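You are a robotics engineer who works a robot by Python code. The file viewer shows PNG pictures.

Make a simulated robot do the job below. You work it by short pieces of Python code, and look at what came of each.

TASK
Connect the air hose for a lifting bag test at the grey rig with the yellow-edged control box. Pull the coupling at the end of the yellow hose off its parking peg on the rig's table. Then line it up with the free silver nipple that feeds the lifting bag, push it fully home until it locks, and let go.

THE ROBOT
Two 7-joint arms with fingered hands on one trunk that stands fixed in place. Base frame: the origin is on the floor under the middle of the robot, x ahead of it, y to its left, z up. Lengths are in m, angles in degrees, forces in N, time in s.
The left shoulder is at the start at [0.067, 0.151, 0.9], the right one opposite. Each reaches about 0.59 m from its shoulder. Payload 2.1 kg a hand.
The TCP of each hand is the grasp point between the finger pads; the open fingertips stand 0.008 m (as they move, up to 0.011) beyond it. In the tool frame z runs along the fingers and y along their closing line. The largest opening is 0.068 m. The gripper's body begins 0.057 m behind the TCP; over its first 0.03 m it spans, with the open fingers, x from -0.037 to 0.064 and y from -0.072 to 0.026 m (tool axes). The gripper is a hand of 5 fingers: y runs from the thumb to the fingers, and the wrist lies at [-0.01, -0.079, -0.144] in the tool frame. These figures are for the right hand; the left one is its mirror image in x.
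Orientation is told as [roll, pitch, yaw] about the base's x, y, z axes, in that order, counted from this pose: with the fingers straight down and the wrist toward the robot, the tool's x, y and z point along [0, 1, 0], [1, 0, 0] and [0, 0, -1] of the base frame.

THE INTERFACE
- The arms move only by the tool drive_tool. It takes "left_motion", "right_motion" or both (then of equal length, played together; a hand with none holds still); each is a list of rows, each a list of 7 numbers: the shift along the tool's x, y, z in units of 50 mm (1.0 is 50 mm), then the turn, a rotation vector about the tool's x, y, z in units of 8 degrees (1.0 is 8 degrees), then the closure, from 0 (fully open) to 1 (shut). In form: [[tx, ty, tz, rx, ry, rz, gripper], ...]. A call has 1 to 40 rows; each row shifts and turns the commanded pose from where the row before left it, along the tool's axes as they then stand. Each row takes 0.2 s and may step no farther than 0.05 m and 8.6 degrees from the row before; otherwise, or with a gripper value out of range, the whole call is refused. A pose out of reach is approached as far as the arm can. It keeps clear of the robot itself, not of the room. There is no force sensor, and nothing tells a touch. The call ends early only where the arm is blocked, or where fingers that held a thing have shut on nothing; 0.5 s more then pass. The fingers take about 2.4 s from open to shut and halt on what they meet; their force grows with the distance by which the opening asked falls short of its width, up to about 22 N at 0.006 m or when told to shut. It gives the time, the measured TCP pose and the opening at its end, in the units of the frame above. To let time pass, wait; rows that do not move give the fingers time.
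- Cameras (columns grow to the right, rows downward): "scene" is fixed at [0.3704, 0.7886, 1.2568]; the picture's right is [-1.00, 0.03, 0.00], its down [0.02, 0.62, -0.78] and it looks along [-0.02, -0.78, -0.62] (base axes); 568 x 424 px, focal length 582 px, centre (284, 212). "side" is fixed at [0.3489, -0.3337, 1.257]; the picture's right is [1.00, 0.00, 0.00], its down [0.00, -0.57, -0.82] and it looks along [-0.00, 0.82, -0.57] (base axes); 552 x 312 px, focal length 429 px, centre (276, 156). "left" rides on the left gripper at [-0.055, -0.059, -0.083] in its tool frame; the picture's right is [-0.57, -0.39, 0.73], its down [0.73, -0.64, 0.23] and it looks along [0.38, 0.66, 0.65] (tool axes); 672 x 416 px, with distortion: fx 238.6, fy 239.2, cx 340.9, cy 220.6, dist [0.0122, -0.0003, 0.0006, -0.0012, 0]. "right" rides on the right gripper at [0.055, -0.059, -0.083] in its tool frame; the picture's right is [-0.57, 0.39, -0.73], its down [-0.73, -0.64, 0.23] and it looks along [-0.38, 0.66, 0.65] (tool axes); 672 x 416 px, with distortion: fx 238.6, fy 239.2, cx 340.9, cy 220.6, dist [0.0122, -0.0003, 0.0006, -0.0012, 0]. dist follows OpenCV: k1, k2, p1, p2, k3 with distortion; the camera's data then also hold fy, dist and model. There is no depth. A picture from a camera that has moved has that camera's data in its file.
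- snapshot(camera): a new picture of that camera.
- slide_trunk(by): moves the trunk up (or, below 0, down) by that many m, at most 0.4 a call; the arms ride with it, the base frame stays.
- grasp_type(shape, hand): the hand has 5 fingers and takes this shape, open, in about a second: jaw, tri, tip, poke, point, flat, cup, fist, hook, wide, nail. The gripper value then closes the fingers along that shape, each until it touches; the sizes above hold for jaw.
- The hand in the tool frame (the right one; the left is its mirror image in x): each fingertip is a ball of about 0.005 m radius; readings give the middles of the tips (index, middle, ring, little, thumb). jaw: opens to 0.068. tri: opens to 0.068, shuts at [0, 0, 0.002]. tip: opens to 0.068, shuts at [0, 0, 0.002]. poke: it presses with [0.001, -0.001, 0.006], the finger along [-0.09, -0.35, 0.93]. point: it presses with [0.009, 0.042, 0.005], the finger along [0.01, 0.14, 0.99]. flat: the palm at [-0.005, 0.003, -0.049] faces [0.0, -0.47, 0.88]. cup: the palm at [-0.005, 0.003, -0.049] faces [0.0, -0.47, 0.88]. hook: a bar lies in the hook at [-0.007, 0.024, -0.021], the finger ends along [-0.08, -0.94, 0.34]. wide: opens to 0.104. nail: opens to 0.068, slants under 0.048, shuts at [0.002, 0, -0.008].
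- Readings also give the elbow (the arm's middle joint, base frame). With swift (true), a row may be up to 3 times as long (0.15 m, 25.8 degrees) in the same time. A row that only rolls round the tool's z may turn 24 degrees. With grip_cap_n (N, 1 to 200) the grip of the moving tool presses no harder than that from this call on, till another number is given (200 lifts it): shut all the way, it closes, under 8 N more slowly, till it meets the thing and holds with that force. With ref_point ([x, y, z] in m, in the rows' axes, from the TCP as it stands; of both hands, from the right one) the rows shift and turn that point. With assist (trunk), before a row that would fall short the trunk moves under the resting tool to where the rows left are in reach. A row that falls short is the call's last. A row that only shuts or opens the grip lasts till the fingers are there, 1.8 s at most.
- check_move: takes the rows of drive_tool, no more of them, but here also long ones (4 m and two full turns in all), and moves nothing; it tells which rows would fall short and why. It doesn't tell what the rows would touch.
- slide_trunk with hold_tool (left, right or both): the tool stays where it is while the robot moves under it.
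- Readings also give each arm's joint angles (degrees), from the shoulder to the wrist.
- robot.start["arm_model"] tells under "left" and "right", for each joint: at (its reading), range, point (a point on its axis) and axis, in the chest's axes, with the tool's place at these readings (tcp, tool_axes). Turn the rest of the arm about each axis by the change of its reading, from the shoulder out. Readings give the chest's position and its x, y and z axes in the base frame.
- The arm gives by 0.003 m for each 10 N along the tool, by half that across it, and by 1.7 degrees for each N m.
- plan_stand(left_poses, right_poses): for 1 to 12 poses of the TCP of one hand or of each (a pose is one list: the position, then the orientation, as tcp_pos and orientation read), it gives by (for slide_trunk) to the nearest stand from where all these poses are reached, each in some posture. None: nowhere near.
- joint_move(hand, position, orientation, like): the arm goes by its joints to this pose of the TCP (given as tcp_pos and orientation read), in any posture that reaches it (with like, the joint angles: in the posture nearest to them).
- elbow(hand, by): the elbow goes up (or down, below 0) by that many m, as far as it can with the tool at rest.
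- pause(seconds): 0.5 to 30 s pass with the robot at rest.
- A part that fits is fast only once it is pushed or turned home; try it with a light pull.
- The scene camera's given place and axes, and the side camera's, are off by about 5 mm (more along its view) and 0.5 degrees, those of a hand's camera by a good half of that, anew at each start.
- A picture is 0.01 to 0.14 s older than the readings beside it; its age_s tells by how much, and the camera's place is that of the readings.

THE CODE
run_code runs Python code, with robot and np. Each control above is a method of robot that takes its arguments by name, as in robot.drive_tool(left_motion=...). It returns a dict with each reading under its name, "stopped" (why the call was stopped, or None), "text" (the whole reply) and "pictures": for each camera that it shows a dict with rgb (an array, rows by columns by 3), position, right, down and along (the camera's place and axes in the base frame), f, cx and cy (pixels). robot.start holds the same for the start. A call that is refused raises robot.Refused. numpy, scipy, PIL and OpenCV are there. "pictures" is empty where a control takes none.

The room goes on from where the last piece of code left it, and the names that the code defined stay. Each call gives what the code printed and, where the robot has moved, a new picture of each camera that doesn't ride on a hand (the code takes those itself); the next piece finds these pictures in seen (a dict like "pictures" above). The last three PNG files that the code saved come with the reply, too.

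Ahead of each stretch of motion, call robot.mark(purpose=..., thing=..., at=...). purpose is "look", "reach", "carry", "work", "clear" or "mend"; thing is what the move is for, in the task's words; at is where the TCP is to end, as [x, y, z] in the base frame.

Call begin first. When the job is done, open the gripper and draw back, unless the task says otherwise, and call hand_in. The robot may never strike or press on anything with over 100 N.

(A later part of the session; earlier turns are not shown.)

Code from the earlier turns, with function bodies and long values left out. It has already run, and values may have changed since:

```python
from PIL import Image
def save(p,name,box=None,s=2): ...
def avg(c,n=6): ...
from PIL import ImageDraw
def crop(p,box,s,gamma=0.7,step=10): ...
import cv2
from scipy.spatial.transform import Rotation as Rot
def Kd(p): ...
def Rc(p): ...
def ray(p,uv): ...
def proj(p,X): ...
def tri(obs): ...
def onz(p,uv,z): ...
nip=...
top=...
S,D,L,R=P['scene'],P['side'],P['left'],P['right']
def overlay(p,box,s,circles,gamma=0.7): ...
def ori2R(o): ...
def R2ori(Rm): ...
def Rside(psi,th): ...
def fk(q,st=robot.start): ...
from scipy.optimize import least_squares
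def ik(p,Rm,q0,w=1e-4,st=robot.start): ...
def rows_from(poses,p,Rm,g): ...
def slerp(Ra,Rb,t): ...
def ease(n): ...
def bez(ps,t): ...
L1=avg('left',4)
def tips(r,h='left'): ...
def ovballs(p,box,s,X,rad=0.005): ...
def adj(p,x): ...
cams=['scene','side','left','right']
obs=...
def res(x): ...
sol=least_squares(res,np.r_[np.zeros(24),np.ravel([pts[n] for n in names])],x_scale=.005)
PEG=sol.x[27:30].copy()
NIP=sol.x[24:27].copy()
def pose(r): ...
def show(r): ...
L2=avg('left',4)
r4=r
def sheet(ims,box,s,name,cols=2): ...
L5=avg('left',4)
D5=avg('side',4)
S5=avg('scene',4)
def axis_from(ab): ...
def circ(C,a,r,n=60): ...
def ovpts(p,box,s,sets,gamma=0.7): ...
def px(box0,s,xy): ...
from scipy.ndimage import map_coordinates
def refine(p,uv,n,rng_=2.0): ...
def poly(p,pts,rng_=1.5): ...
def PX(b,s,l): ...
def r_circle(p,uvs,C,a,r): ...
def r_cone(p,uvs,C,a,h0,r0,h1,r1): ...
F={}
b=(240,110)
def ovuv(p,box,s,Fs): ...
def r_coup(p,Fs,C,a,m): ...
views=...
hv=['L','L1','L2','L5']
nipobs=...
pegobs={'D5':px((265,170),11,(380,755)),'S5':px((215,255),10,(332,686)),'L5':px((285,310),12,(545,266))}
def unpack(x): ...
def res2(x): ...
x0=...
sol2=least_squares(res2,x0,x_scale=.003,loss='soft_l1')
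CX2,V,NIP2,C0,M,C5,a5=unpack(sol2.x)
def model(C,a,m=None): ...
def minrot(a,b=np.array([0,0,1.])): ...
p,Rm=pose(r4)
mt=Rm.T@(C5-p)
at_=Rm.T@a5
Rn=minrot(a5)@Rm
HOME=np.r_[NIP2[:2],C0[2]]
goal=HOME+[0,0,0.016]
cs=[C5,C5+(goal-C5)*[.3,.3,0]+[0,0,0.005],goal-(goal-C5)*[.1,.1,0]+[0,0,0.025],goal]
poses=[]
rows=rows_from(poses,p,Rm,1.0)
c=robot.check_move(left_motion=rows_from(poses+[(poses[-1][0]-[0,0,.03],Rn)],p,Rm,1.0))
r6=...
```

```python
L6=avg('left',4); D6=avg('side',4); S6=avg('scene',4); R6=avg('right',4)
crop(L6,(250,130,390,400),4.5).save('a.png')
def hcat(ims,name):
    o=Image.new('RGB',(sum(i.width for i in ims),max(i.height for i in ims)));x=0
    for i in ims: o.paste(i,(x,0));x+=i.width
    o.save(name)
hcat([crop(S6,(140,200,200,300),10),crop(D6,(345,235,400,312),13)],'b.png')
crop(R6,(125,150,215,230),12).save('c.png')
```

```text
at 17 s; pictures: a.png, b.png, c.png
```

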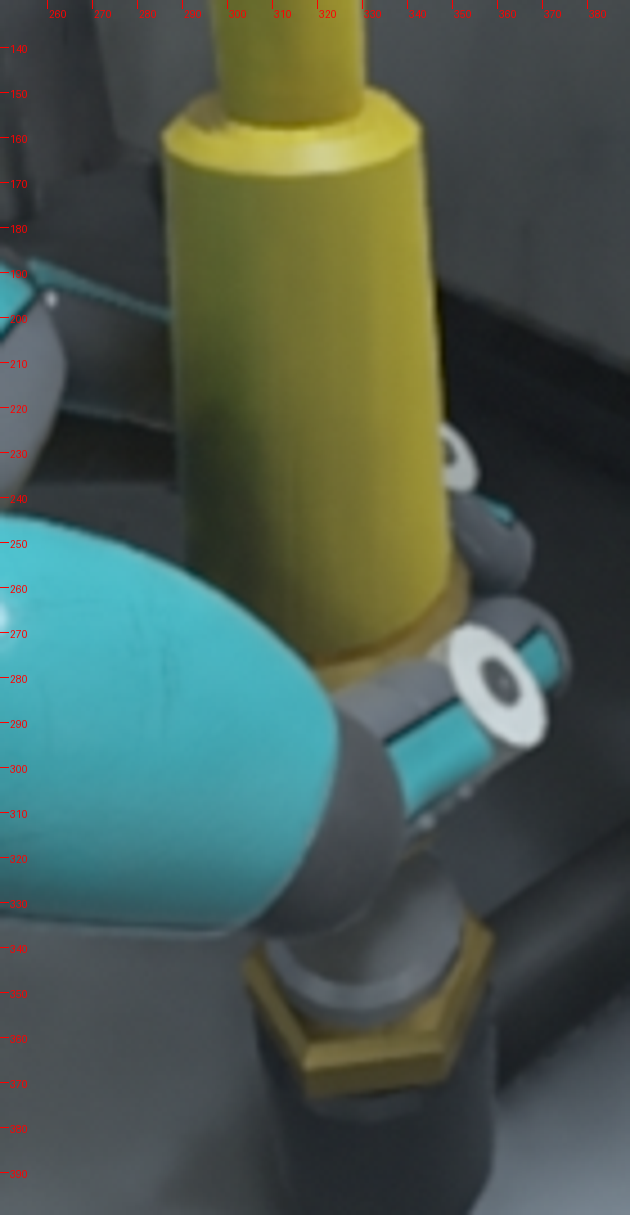

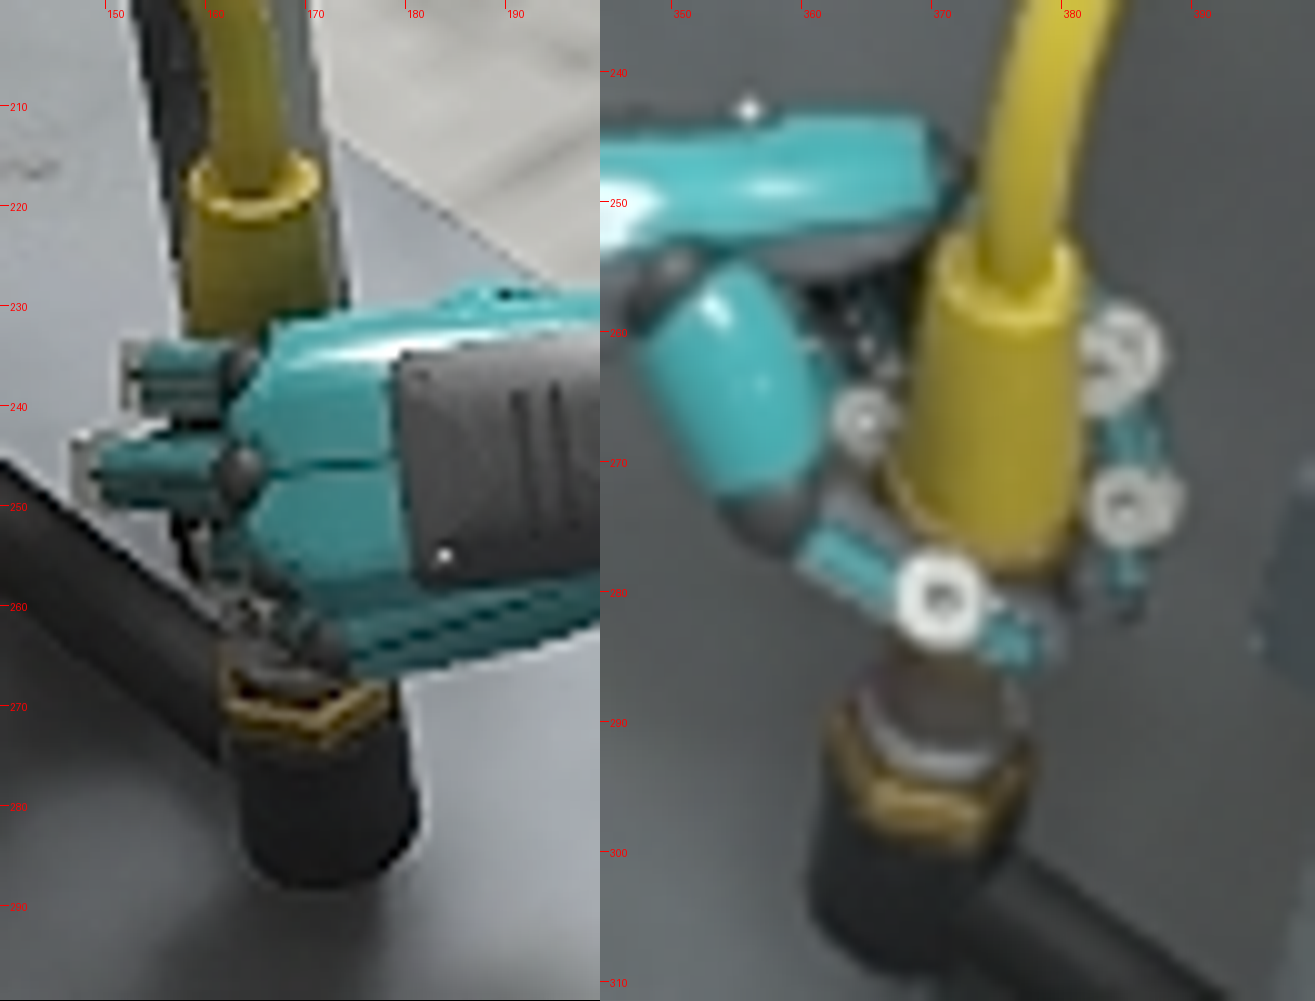

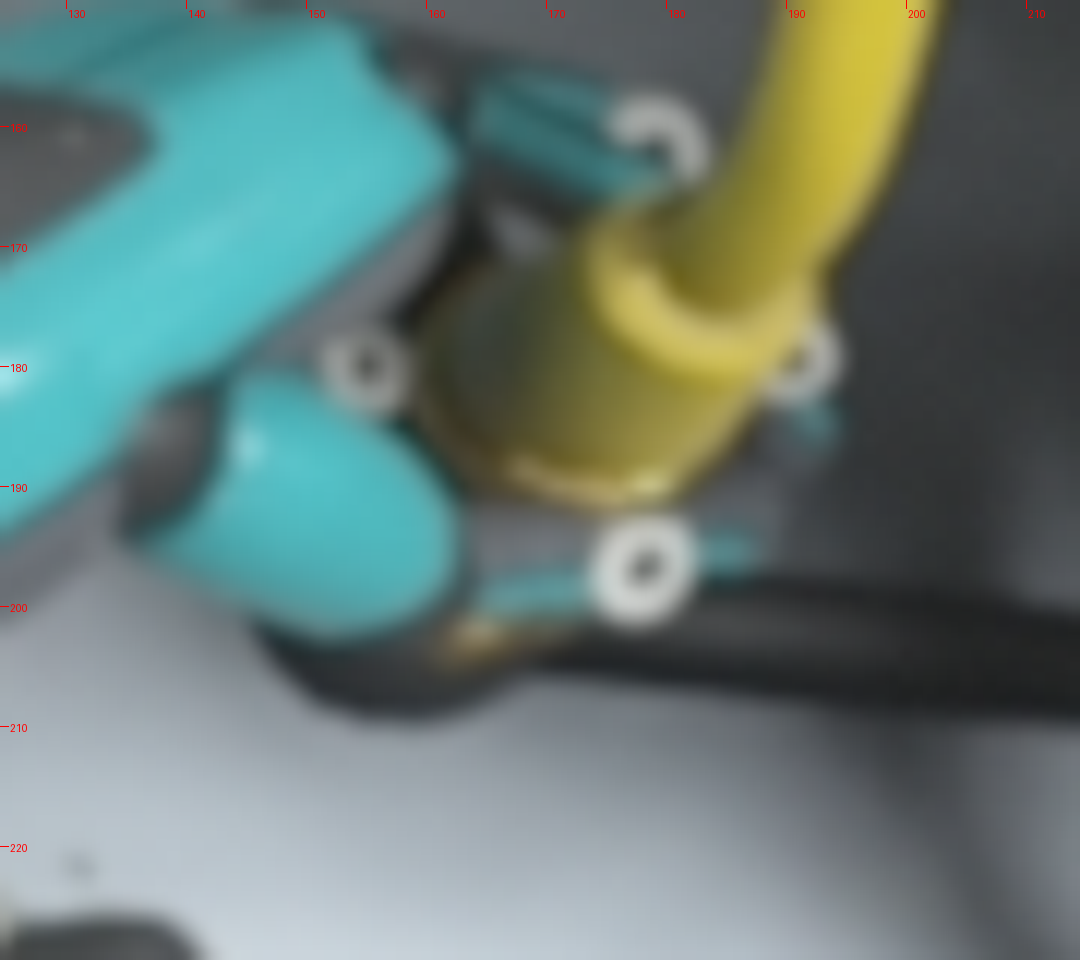

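```python
b=(250,130)
F['L6']=dict(cone=poly(L6,PX(b,4.5,[(164,170),(169,280),(176,400),(185,540)]))+poly(L6,PX(b,4.5,[(425,160),(432,250),(440,380),(450,520)])),
  ring=poly(L6,PX(b,4.5,[(185,160),(230,172),(290,177),(350,171),(395,157)])),
  bb=PX(b,4.5,[(315,662),(360,653),(400,634),(435,600)]))
F['S6']=dict(top=[px((140,200),10,(254,181))])
F['D6']=dict(top=[px((345,235),13,(1010-600,277))],cone=poly(D6,PX((345,235),13,[(925-600,320),(912-600,400),(900-600,470)]),.7)+poly(D6,PX((345,235),13,[(1084-600,420),(1082-600,450),(1080-600,480)]),.7))
F['R6']=dict(top=[px((125,150),12,(706,280))],bb=PX((125,150),12,[(520,455),(580,480),(640,480)]))
views.update({'L6':('left',L6),'S6':('scene',S6),'D6':('side',D6),'R6':('right',R6)})
hexobs={'L6':PX(b,4.5,[(244,962),(306,1070),(446,1057),(494,935)]),'L5':PX((425,235),14,[(398,362),(558,510),(745,515)]),'L2':PX((445,205),12,[(378,332),(538,455),(712,470)]),'L1':PX((465,220),14,[(392,312),(560,440),(730,460)])}
hexpeg=PX((285,310),12,[(352,565),(655,553),(763,315)])
baseobs={'R':PX((130,170),12,[(197,385),(225,445),(290,483),(360,487),(430,463)]),'R6':PX((125,150),12,[(262,640),(300,690),(360,716),(430,718),(495,693)])}
disc6=PX(b,4.5,[(290,958),(325,980),(365,984),(410,968),(440,935)]); disc5=PX((285,310),12,[(385,340),(450,405),(540,430),(640,402),(705,325),(712,215)])
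n0=len(sol2.x); hv2=['L6','R6']
def unpack3(x):
    cx,V,N,C0,m,C5,a5=unpack(x[:n0]); y=x[n0:]
    for i,k in enumerate(hv2): V[k]=adj(views[k][1],cx[views[k][0]]+y[6*i:6*i+6])
    y=y[12:]; return V,N,C0,m,C5,a5,y[:3],axis_from(y[3:5]),y[5:]
def hexv(N,h):
    t=h[2]+np.arange(6)*np.pi/3; return N+np.c_[h[1]*np.cos(t),h[1]*np.sin(t),0*t-h[0]]
def r_hex(p,uvs,N,h):
    c=proj(p,hexv(N,h)); return [e for u in uvs for e in (c[np.argmin(np.linalg.norm(c-u,axis=1))]-u)]
F6={k:F.pop(k) for k in ['L6','S6','D6','R6']}
Z=np.array([0,0,1.])
def res3(x):
    V,N,C0,m,C5,a5,C6,a6,h=unpack3(x); out=list(res2(x[:n0]))
    out+=list(x[n0:n0+12]/np.tile([.0007]*3+[.002]*3,2))
    for k,Fs in F6.items(): out+=list(np.array(r_coup(V[k],Fs,C6,a6,m))/.5)
    for k,u in hexobs.items(): out+=list(np.array(r_hex(V[k],u,N,h))/.7)
    Pg=np.r_[C0[:2],N[2]]
    out+=list(np.array(r_hex(V['L5'],hexpeg,Pg,h))/.7)
    for k,u in baseobs.items(): out+=list(np.array(r_circle(V[k],u,np.r_[N[:2],0.601],Z,h[3]))/.5)
    out+=list(np.array(r_circle(V['L6'],disc6,N,Z,h[4])+r_circle(V['L5'],disc5,Pg,Z,h[4]))/.6)
    return np.array(out)
v=onz(adj(L6,CX2['left']),hexobs['L6'][1],0.636)-NIP2
sol3=least_squares(res3,np.r_[sol2.x,np.zeros(12),goal,0,0,0.006,0.0145,np.arctan2(v[1],v[0]),0.0135,0.0095],x_scale=.003,loss='soft_l1',max_nfev=25)
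V,NIP3,C0,M,C5,a5,C6,a6,H=unpack3(sol3.x)
print('NIP',NIP3,'C0',C0,'M',M,'C6',C6,a6,np.degrees(np.arccos(a6[2])),H); print(sol3.fun[len(sol2.fun):].round(1))
p,Rm=pose(r6); print('in tool',Rm.T@(C6-p),Rm.T@a6)
ex=[(hexv(NIP3,H),'lime'),(circ(NIP3,Z,H[4]),'lime')]
ovpts(V['L6'],(250,130,390,400),4.5,model(C6,a6)+ex).save('a.png')
hcat([ovpts(V['S6'],(140,200,200,300),10,model(C6,a6)+ex),ovpts(V['D6'],(345,235,400,312),13,model(C6,a6)+ex)],'b.png')
```

```text
NIP [0.5153 0.1476 0.6431] C0 [0.3955 0.2677 0.6455] M [0.0281 0.0119 0.0675 0.0091 0.0081 0.0147 0.0129] C6 [0.5176 0.1502 0.6611] [-0.0781 -0.0723  0.9943] 6.111364802469377 [0.0068 0.0142 2.8853 0.0137 0.0091]
[ 0.3  1.1  0.1 -0.2  0.  -0.1 -0.1  0.4 -0.  -0.3 -0.1 -0.2 -0.4 -0.1  0.7 -1.8 -0.4 -0.3  0.2  0.1 -0.4 -0.2  0.1 -0.1 -0.1  1.9  0.9 -0.3 -1.5
  0.1 -0.1  0.5 -1.4 -0.3 -0.1 -0.3 -0.2  0.2 -0.2 -0.8 -0.5 -0.4  0.2 -0.8 -1.   1.2 -0.1 -0.5 -0.3 -2.3  0.  -0.5  0.3 -0.3  0.9 -0.4 -0.6  1.6
 -0.5 -0.5  0.7  0.1 -0.8  1.7 -0.3 -0.1  0.6  0.1 -0.5  0.6  1.1 -0.6 -0.4  2.3  0.6  1.  -1.   0.1  0.4 -0.1  0.1 -0.2  0.5  0.2 -0.1  0.1  1.
 -0.4 -0.9 -0.9 -0.4  0.2  0.4 -0.  -0.1  0.6  1.2]
in tool [ 0.021  -0.0041 -0.0035] [-0.8207  0.1819 -0.5417]
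at 17 s; pictures: a.png, b.png
```

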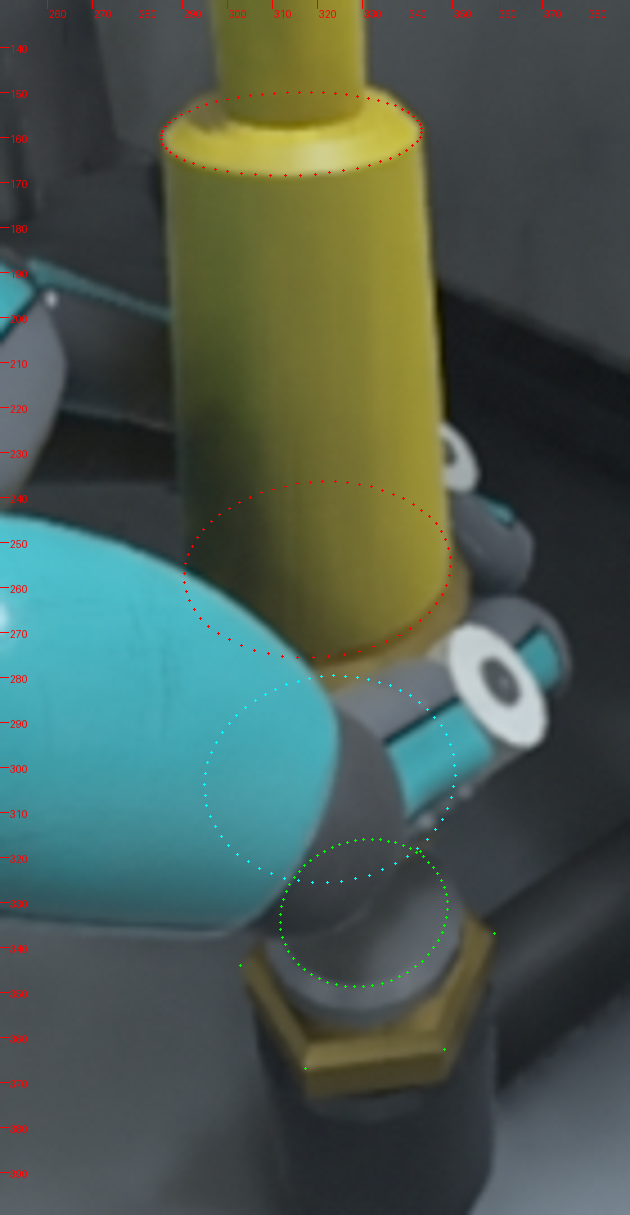

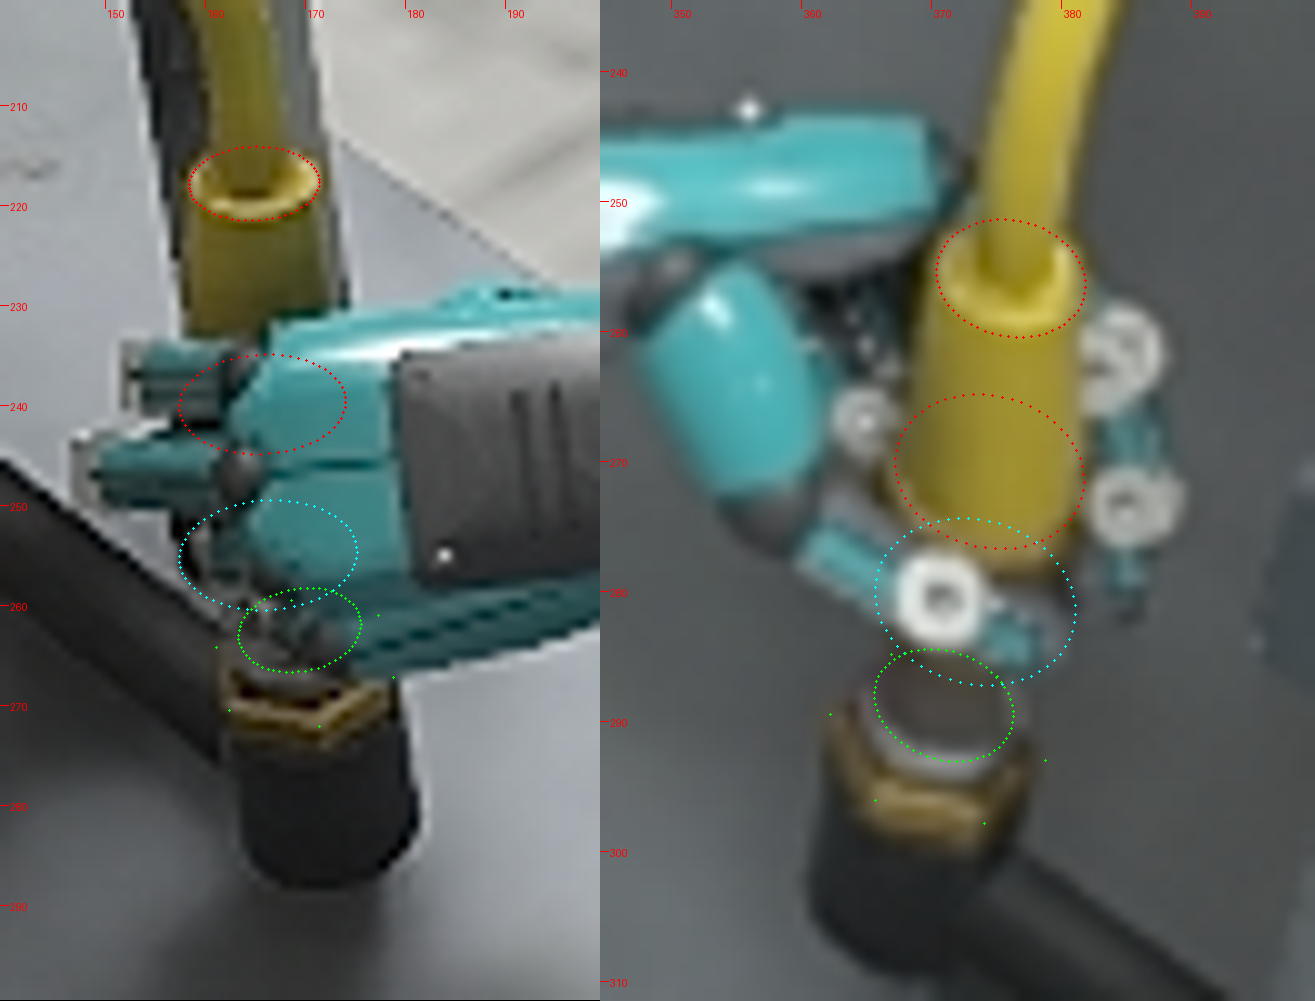

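```python
HOME=np.r_[NIP3[:2],C0[2]]
p,Rm=pose(r6); mt=Rm.T@(C6-p); at_=Rm.T@a6; Rn=minrot(a6)@Rm
goal=HOME+[0,0,0.005]
cs=[C6,np.r_[goal[:2],C6[2]-0.004],goal]
poses=[]
for t in ease(5):
    Rt=slerp(Rm,Rn,t); poses.append((bez(cs,t)-Rt@mt,Rt))
robot.mark(purpose="carry",thing="line the coupling up with the silver nipple",at=[float(v) for v in poses[-1][0]])
r=robot.drive_tool(left_motion=rows_from(poses,p,Rm,1.0)); show(r); r7=r; print(poses[-1][0],R2ori(Rn))
L7=avg('left',4); D7=avg('side',4); S7=avg('scene',4); R7=avg('right',4)
CX3={c:sol3.x[6*i:6*i+6] for i,c in enumerate(cams)}
def view3(Lx,Sx,Dx,C,a,dl=0):
    ovpts(adj(Lx,CX3['left']+dl),(250,130,390,400),4.5,model(C,a)+ex).save('a.png')
    hcat([ovpts(adj(Sx,CX3['scene']),(140,200,200,300),10,model(C,a)+ex),ovpts(adj(Dx,CX3['side']),(345,235,400,312),13,model(C,a)+ex)],'b.png')
p,Rm=pose(r7); view3(L7,S7,D7,p+Rm@mt,Rm@at_,sol3.x[n0:n0+6]); print(p+Rm@mt,Rm@at_,HOME)
```

```text
{'stopped': None, 'time_s': 17.8, 'left_tcp_pos': [0.5234, 0.1356, 0.665], 'left_orientation': [-56.6, -10.9, 33.0], 'left_gripper_width': 0.0118, 'left_fingertips': [[-0.0051, 0.0039, -0.0004], [0.0054, 0.0081, 0.0009], [0.0161, -0.002, -0.0439], [0.0237, -0.0039, -0.0462], [-0.0025, -0.0046, -0.0002]], 'left_joint angles': [35.0, 14.4, -8.8, 78.2, 29.3, -28.0, 46.9], 'chest position': [0.0524, 0.0016, 0.9052]}
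[0.5242 0.1362 0.6666] [-56.5755 -10.4787  33.0512]
[0.5146 0.1472 0.6489] [-0.0064 -0.0037  1.    ] [0.5153 0.1476 0.6455]
at 18 s; pictures: scene, side, a.png, b.png
```

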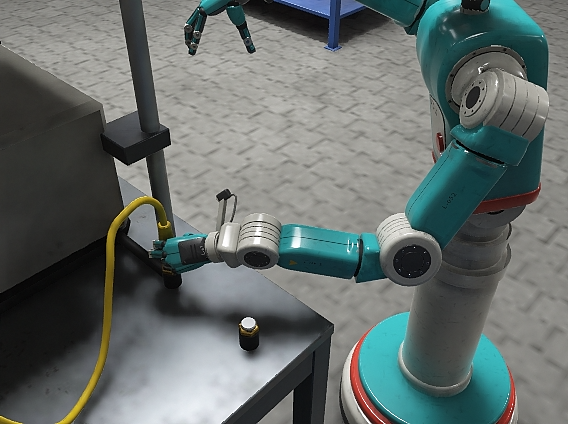

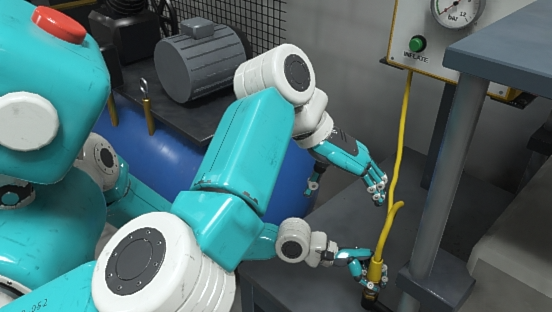

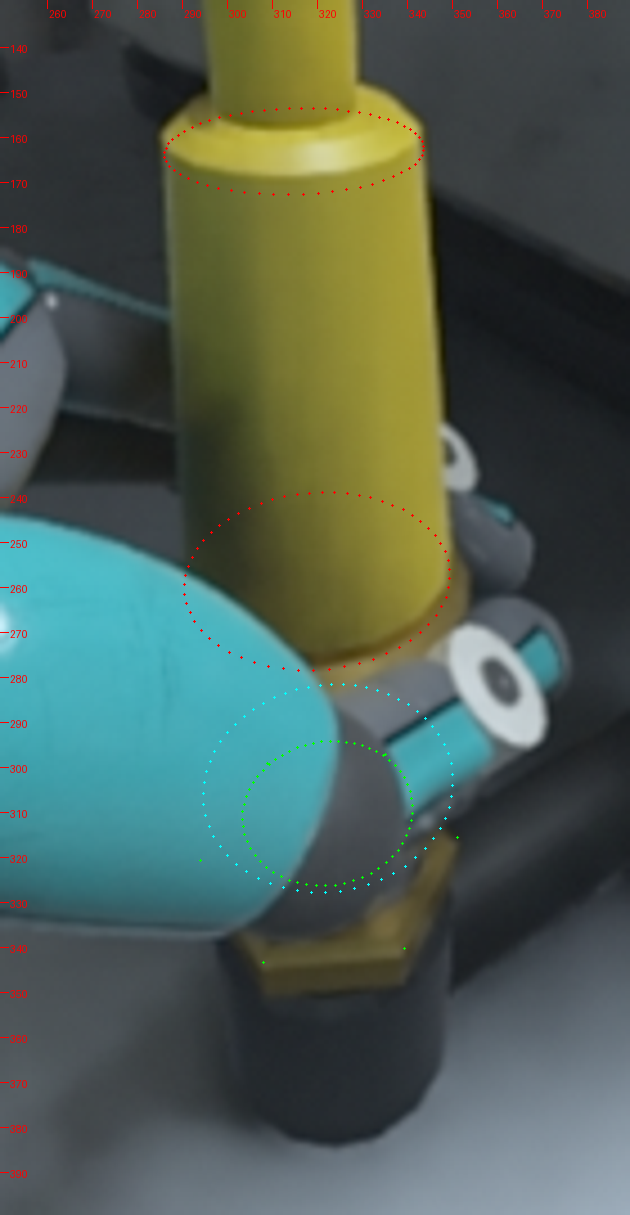

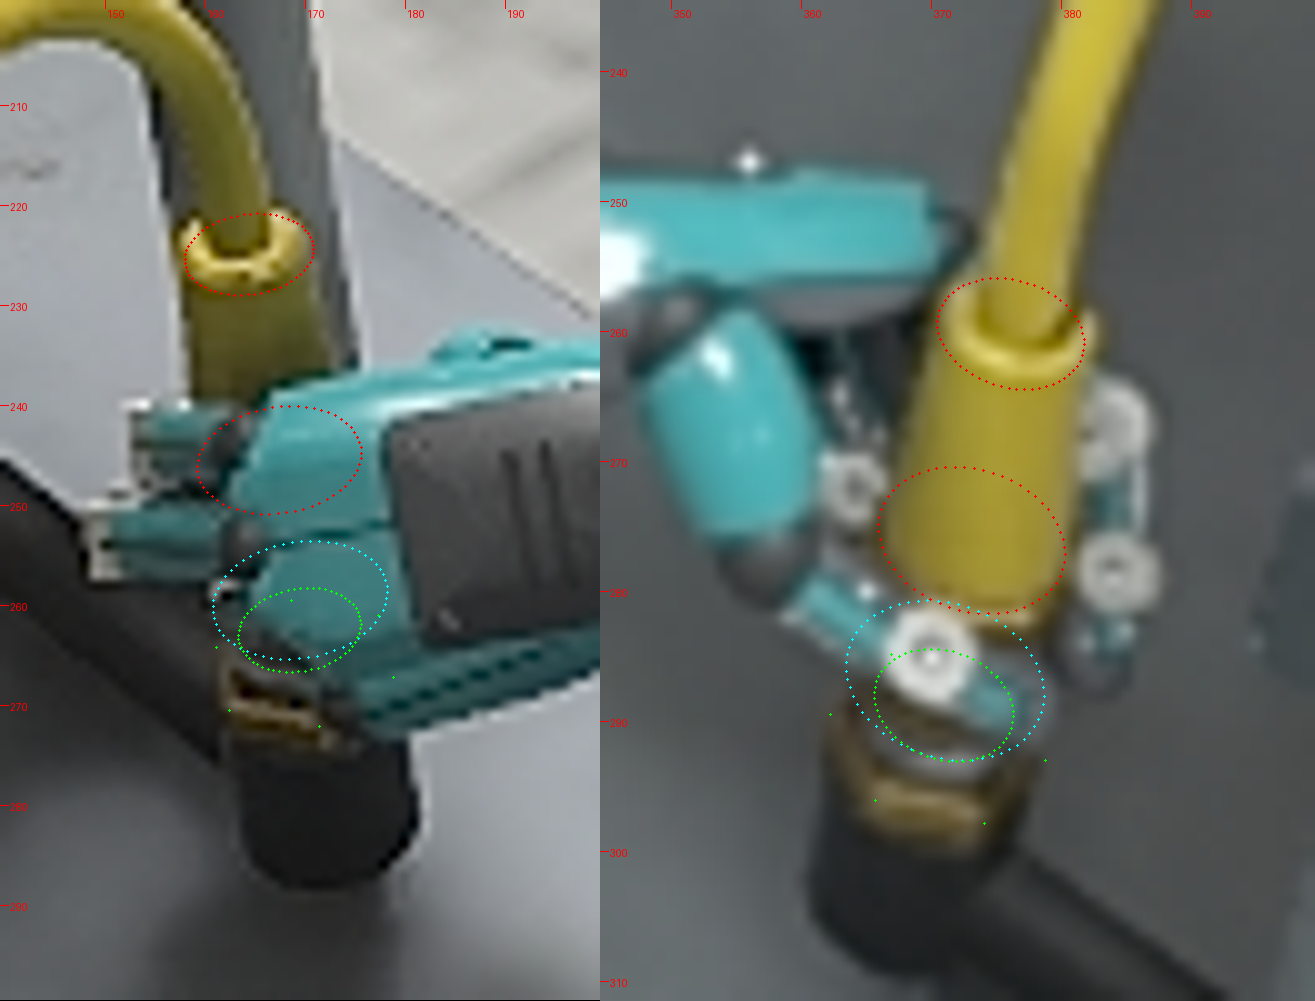

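```python
Cc=Rc(V['L6']).T@(C6-V['L6']['position']); ac=Rc(V['L6']).T@a6
def locate(Lx,hexuv):
    d0=CX3['left']+sol3.x[n0:n0+6]
    s=least_squares(lambda x:np.r_[x/np.array([.0007]*3+[.002]*3),np.array(r_hex(adj(Lx,d0+x),hexuv,NIP3,H))/.7],np.zeros(6),x_scale=.002)
    return adj(Lx,d0+s.x)
v7=locate(L7,PX(b,4.5,[(264,962),(404,948),(456,835)]))
C7=v7['position']+Rc(v7)@Cc; a7=Rc(v7)@ac; print(C7-HOME,a7)
print(tri([(adj(S7,CX3['scene']),px((140,200),10,(243,246))),(adj(D7,CX3['side']),px((345,235),13,(1018-600,328))),(v7,proj(V['L6'],C6+a6*0.068)[0])]),C7+a7*.068)
```

```text
[-0.0005 -0.0007  0.0045] [-0.0071  0.0013  1.    ]
(array([0.5149, 0.1469, 0.7178]), [array([0. , 0.1]), array([-0. , -0.2]), array([0.9, 0.2])]) [0.5143 0.147  0.718 ]
at 18 s; pictures: none, as the robot has not moved
```

```python
p,Rm=pose(r7)
ds=[[0.0003,0.0006,-0.002],[0.0003,0.0007,-0.004],[0.0003,0.0007,-0.006],[0.0003,0.0007,-0.008],[0.0003,0.0007,-0.0095],[0.0003,0.0007,-0.0105]]
robot.mark(purpose="work",thing="push the coupling home on the silver nipple",at=[float(v) for v in p+ds[-1]])
r=robot.drive_tool(left_motion=rows_from([(p+d,Rm) for d in ds],p,Rm,1.0)); show(r); r8=r
L8=avg('left',3); D8=avg('side',3); S8=avg('scene',3)
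view3(L8,S8,D8,HOME,Z,sol3.x[n0:n0+6])
```

```text
{'stopped': None, 'time_s': 19.2, 'left_tcp_pos': [0.5237, 0.1349, 0.6606], 'left_orientation': [-56.6, -11.3, 33.0], 'left_gripper_width': 0.0119, 'left_fingertips': [[-0.0051, 0.0039, -0.0004], [0.0054, 0.0081, 0.0009], [0.0161, -0.002, -0.0439], [0.0237, -0.0039, -0.0462], [-0.0025, -0.0046, -0.0002]], 'left_joint angles': [35.6, 14.7, -9.9, 75.3, 30.7, -25.5, 45.6], 'chest position': [0.051, 0.0006, 0.9047]}
at 19 s; pictures: scene, side, a.png, b.png
```

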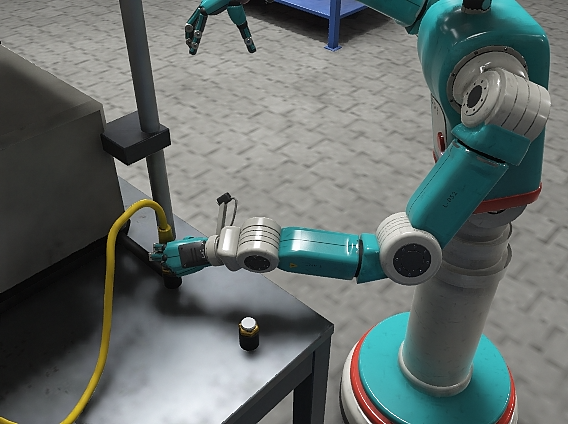

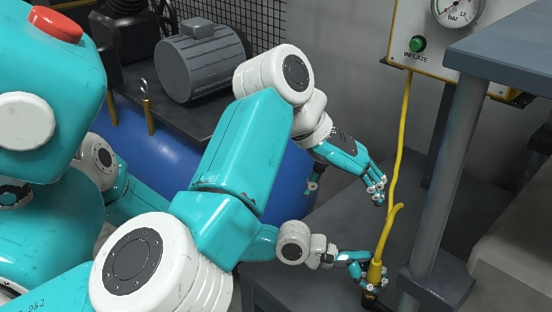

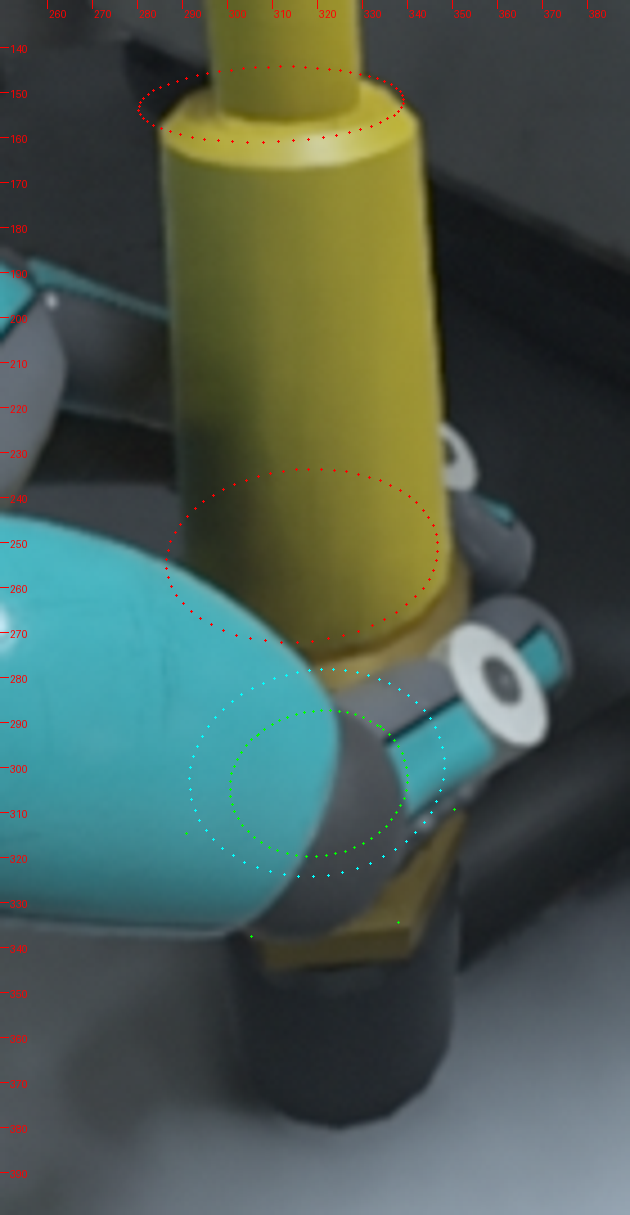

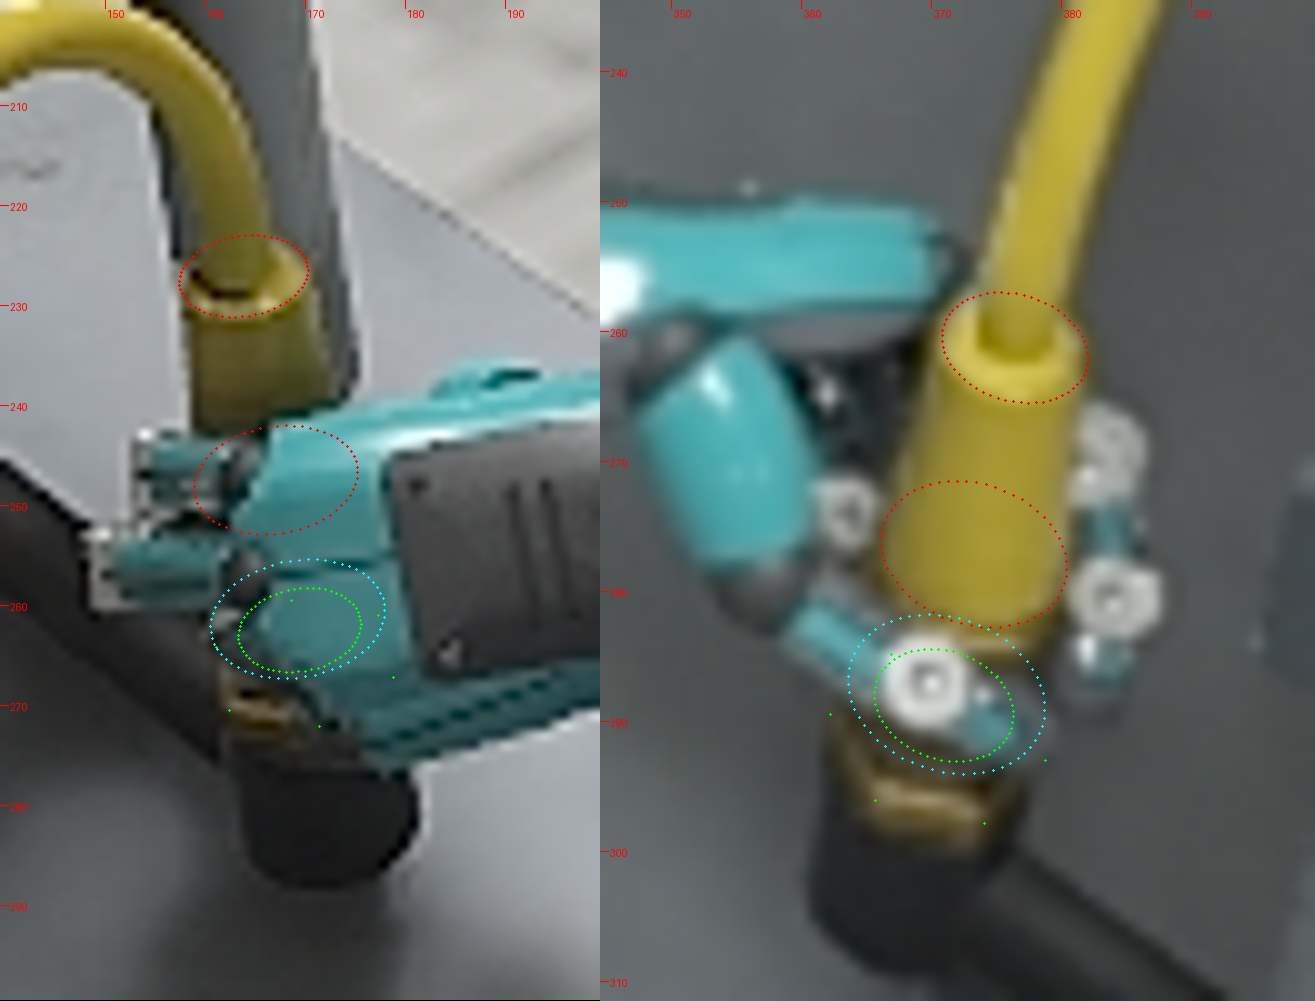

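```python
for rr in (r6,r7,r8): print(fk(rr['left_joint angles'],rr)[0],fk(rr['left_joint angles'],r7)[0],rr['left_tcp_pos'],rr['right_tcp_pos'],rr['left_elbow'])
def shift(A,B,box):
    a=np.asarray(A['rgb'],'float32').mean(2);b_=np.asarray(B['rgb'],'float32').mean(2);m=10;s=8
    t=cv2.resize(a[box[1]:box[3],box[0]:box[2]],None,fx=s,fy=s,interpolation=cv2.INTER_CUBIC); im=cv2.resize(b_[box[1]-m:box[3]+m,box[0]-m:box[2]+m],None,fx=s,fy=s,interpolation=cv2.INTER_CUBIC)
    _,v,_,l=cv2.minMaxLoc(cv2.matchTemplate(im,t,cv2.TM_CCOEFF_NORMED)); return np.array(l)/s-m,round(v,2)
print('7 vs 8 base',shift(L8,L7,(305,352,358,388)),'top',shift(L8,L7,(280,140,350,180)))
p,Rm=pose(r8)
robot.mark(purpose="work",thing="light pull on the coupling to check that it has locked",at=[float(v) for v in p+[0,0,0.002]])
r=robot.drive_tool(left_motion=rows_from([(p+[0,0,0.002],Rm)],p,Rm,1.0)); show(r); r9=r; print(r['right_tcp_pos'],r['left_elbow'])
L9=avg('left',3)
print('9 vs 8 base',shift(L8,L9,(305,352,358,388)),'top',shift(L8,L9,(280,140,350,180)))
print(fk(r9['left_joint angles'],r7)[0])
```

```text
[0.5225 0.1351 0.68  ] [0.5225 0.1351 0.68  ] [0.5252, 0.1376, 0.6769] [0.4262, 0.0514, 0.9385] [0.1675, 0.2017, 0.7114]
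[0.5213 0.1337 0.6696] [0.5213 0.1337 0.6696] [0.5234, 0.1356, 0.665] [0.4262, 0.0515, 0.9385] [0.1722, 0.2028, 0.7136]
[0.5225 0.1336 0.6627] [0.5233 0.1344 0.6619] [0.5237, 0.1349, 0.6606] [0.4242, 0.0521, 0.9395] [0.1719, 0.2053, 0.7166]
7 vs 8 base (array([-1.5,  4. ]), 1.0) top (array([0.375, 1.375]), 0.99)
{'stopped': None, 'time_s': 19.7, 'left_tcp_pos': [0.5238, 0.1349, 0.6606], 'left_orientation': [-56.5, -11.2, 33.0], 'left_gripper_width': 0.0119, 'left_fingertips': [[-0.0051, 0.0039, -0.0004], [0.0054, 0.0081, 0.0009], [0.0161, -0.002, -0.0439], [0.0237, -0.0039, -0.0462], [-0.0019, -0.0057, 0.0004]], 'left_joint angles': [35.7, 14.7, -9.8, 75.5, 30.4, -25.8, 45.7], 'chest position': [0.0511, 0.0006, 0.9045]}
[0.4248, 0.0521, 0.9389] [0.1719, 0.2053, 0.7166]
9 vs 8 base (array([0.375, 0.125]), 1.0) top (array([-0.375, -0.125]), 1.0)
[0.5237 0.1348 0.6631]
at 20 s; pictures: scene, side
```

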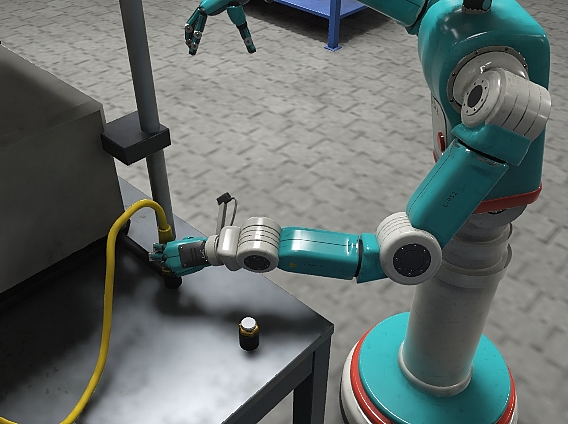

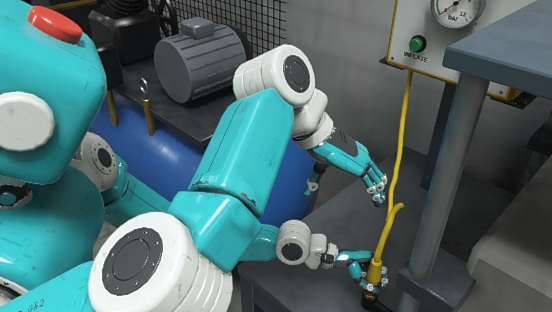

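```python
p,Rm=pose(r9)
r=robot.drive_tool(left_motion=rows_from([(p+[0,0,d],Rm) for d in (0.0025,0.0047,0.0062)],p,Rm,1.0)); show(r); r10=r; print(r['right_tcp_pos'],r['left_elbow'])
L10=avg('left',3); D10=avg('side',3); S10=avg('scene',3)
print('10 vs 8 base',shift(L8,L10,(305,352,358,388)),'top',shift(L8,L10,(280,140,350,180)))
print('scene boot',shift(S8,S10,(156,221,172,236)),'side boot',shift(D8,D10,(371,255,383,270)))
print('ref 7: scene boot',shift(S8,S7,(156,221,172,236)),'side boot',shift(D8,D7,(371,255,383,270)))
print(fk(r10['left_joint angles'],r7)[0])
view3(L10,S10,D10,HOME,Z,sol3.x[n0:n0+6])
```

```text
{'stopped': None, 'time_s': 20.5, 'left_tcp_pos': [0.5241, 0.1352, 0.6603], 'left_orientation': [-56.7, -10.6, 33.1], 'left_gripper_width': 0.0119, 'left_fingertips': [[-0.0051, 0.0039, -0.0004], [0.0054, 0.0081, 0.0009], [0.0161, -0.002, -0.0439], [0.0237, -0.0039, -0.0462], [-0.0018, -0.0049, -0.0007]], 'left_joint angles': [34.8, 14.4, -9.1, 77.4, 29.8, -27.1, 46.4], 'chest position': [0.0526, 0.0031, 0.9047]}
[0.4268, 0.0525, 0.9399] [0.1697, 0.1995, 0.7131]
10 vs 8 base (array([-0.5  , -0.875]), 1.0) top (array([0.5 , 1.75]), 0.99)
scene boot (array([0., 0.]), 0.99) side boot (array([0., 0.]), 0.98)
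ref 7: scene boot (array([-0.75 , -4.375]), 0.75) side boot (array([ 0.25, -1.25]), 0.75)
[0.5206 0.1332 0.6652]
at 20 s; pictures: scene, side, a.png, b.png
```

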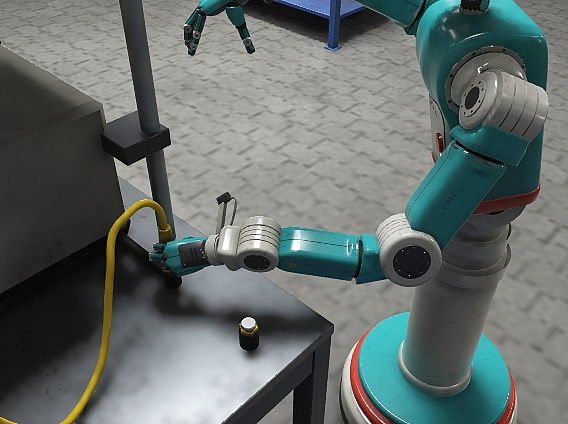

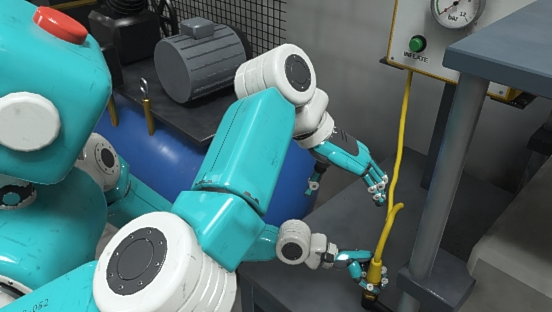

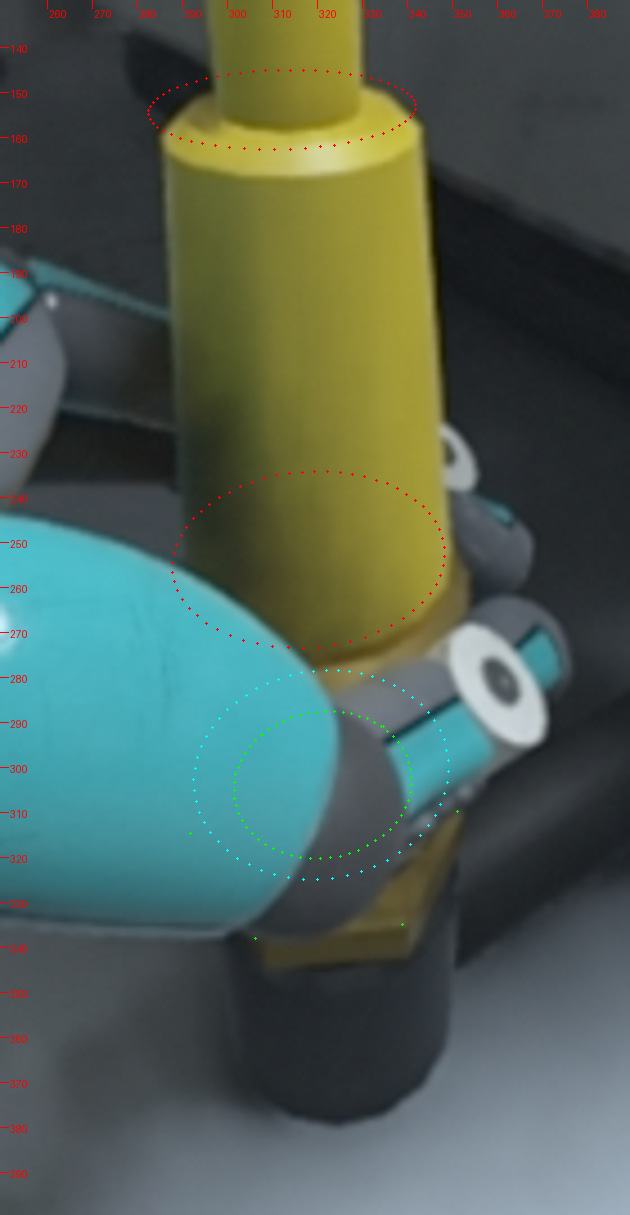

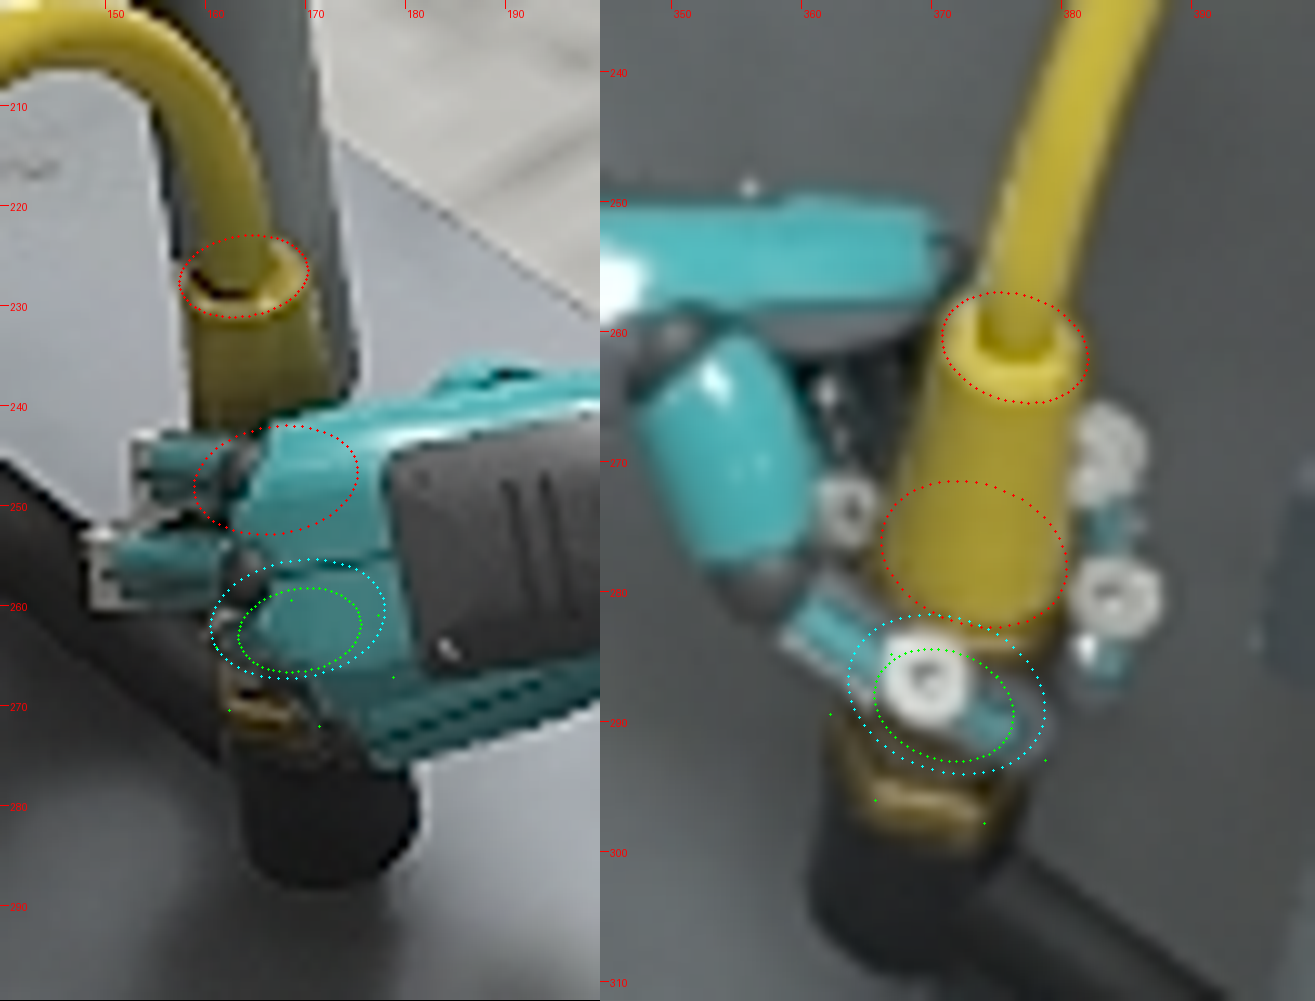

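```python
p,Rm=pose(r10)
r=robot.drive_tool(left_motion=rows_from([(p+[0,0,d],Rm) for d in (0.002,)],p,Rm,1.0)); show(r); r11=r; print(r['right_tcp_pos'],r['left_elbow'])
L11=avg('left',3); D11=avg('side',3); S11=avg('scene',3)
print('11 vs 8 base',shift(L8,L11,(305,352,358,388)),'top',shift(L8,L11,(280,140,350,180)))
print('scene boot',shift(S8,S11,(156,221,172,236)),'side boot',shift(D8,D11,(371,255,383,270)))
Sa,Da=adj(S11,CX3['scene']),adj(D11,CX3['side'])
La=adj(L11,CX3['left'])
save(L11,'a.png',None,2); crop(S11,(60,170,300,424),4,step=20).save('b.png'); crop(D11,(300,130,440,312),5,step=20).save('c.png')
```

```text
{'stopped': None, 'time_s': 20.8, 'left_tcp_pos': [0.524, 0.1351, 0.6606], 'left_orientation': [-56.8, -10.6, 33.1], 'left_gripper_width': 0.0118, 'left_fingertips': [[-0.005, 0.0045, 0.0009], [0.005, 0.0082, 0.0012], [0.0161, -0.002, -0.0439], [0.0237, -0.0039, -0.0462], [-0.0018, -0.0049, -0.0007]], 'left_joint angles': [34.6, 14.4, -8.9, 77.9, 29.7, -27.2, 46.6], 'chest position': [0.0546, 0.002, 0.904]}
[0.4268, 0.0525, 0.9402] [0.1699, 0.2028, 0.7147]
11 vs 8 base (array([-0.875, -0.875]), 1.0) top (array([1.  , 2.25]), 0.99)
scene boot (array([0., 0.]), 0.99) side boot (array([0., 0.]), 0.99)
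at 21 s; pictures: scene, side, a.png, b.png, c.png
```

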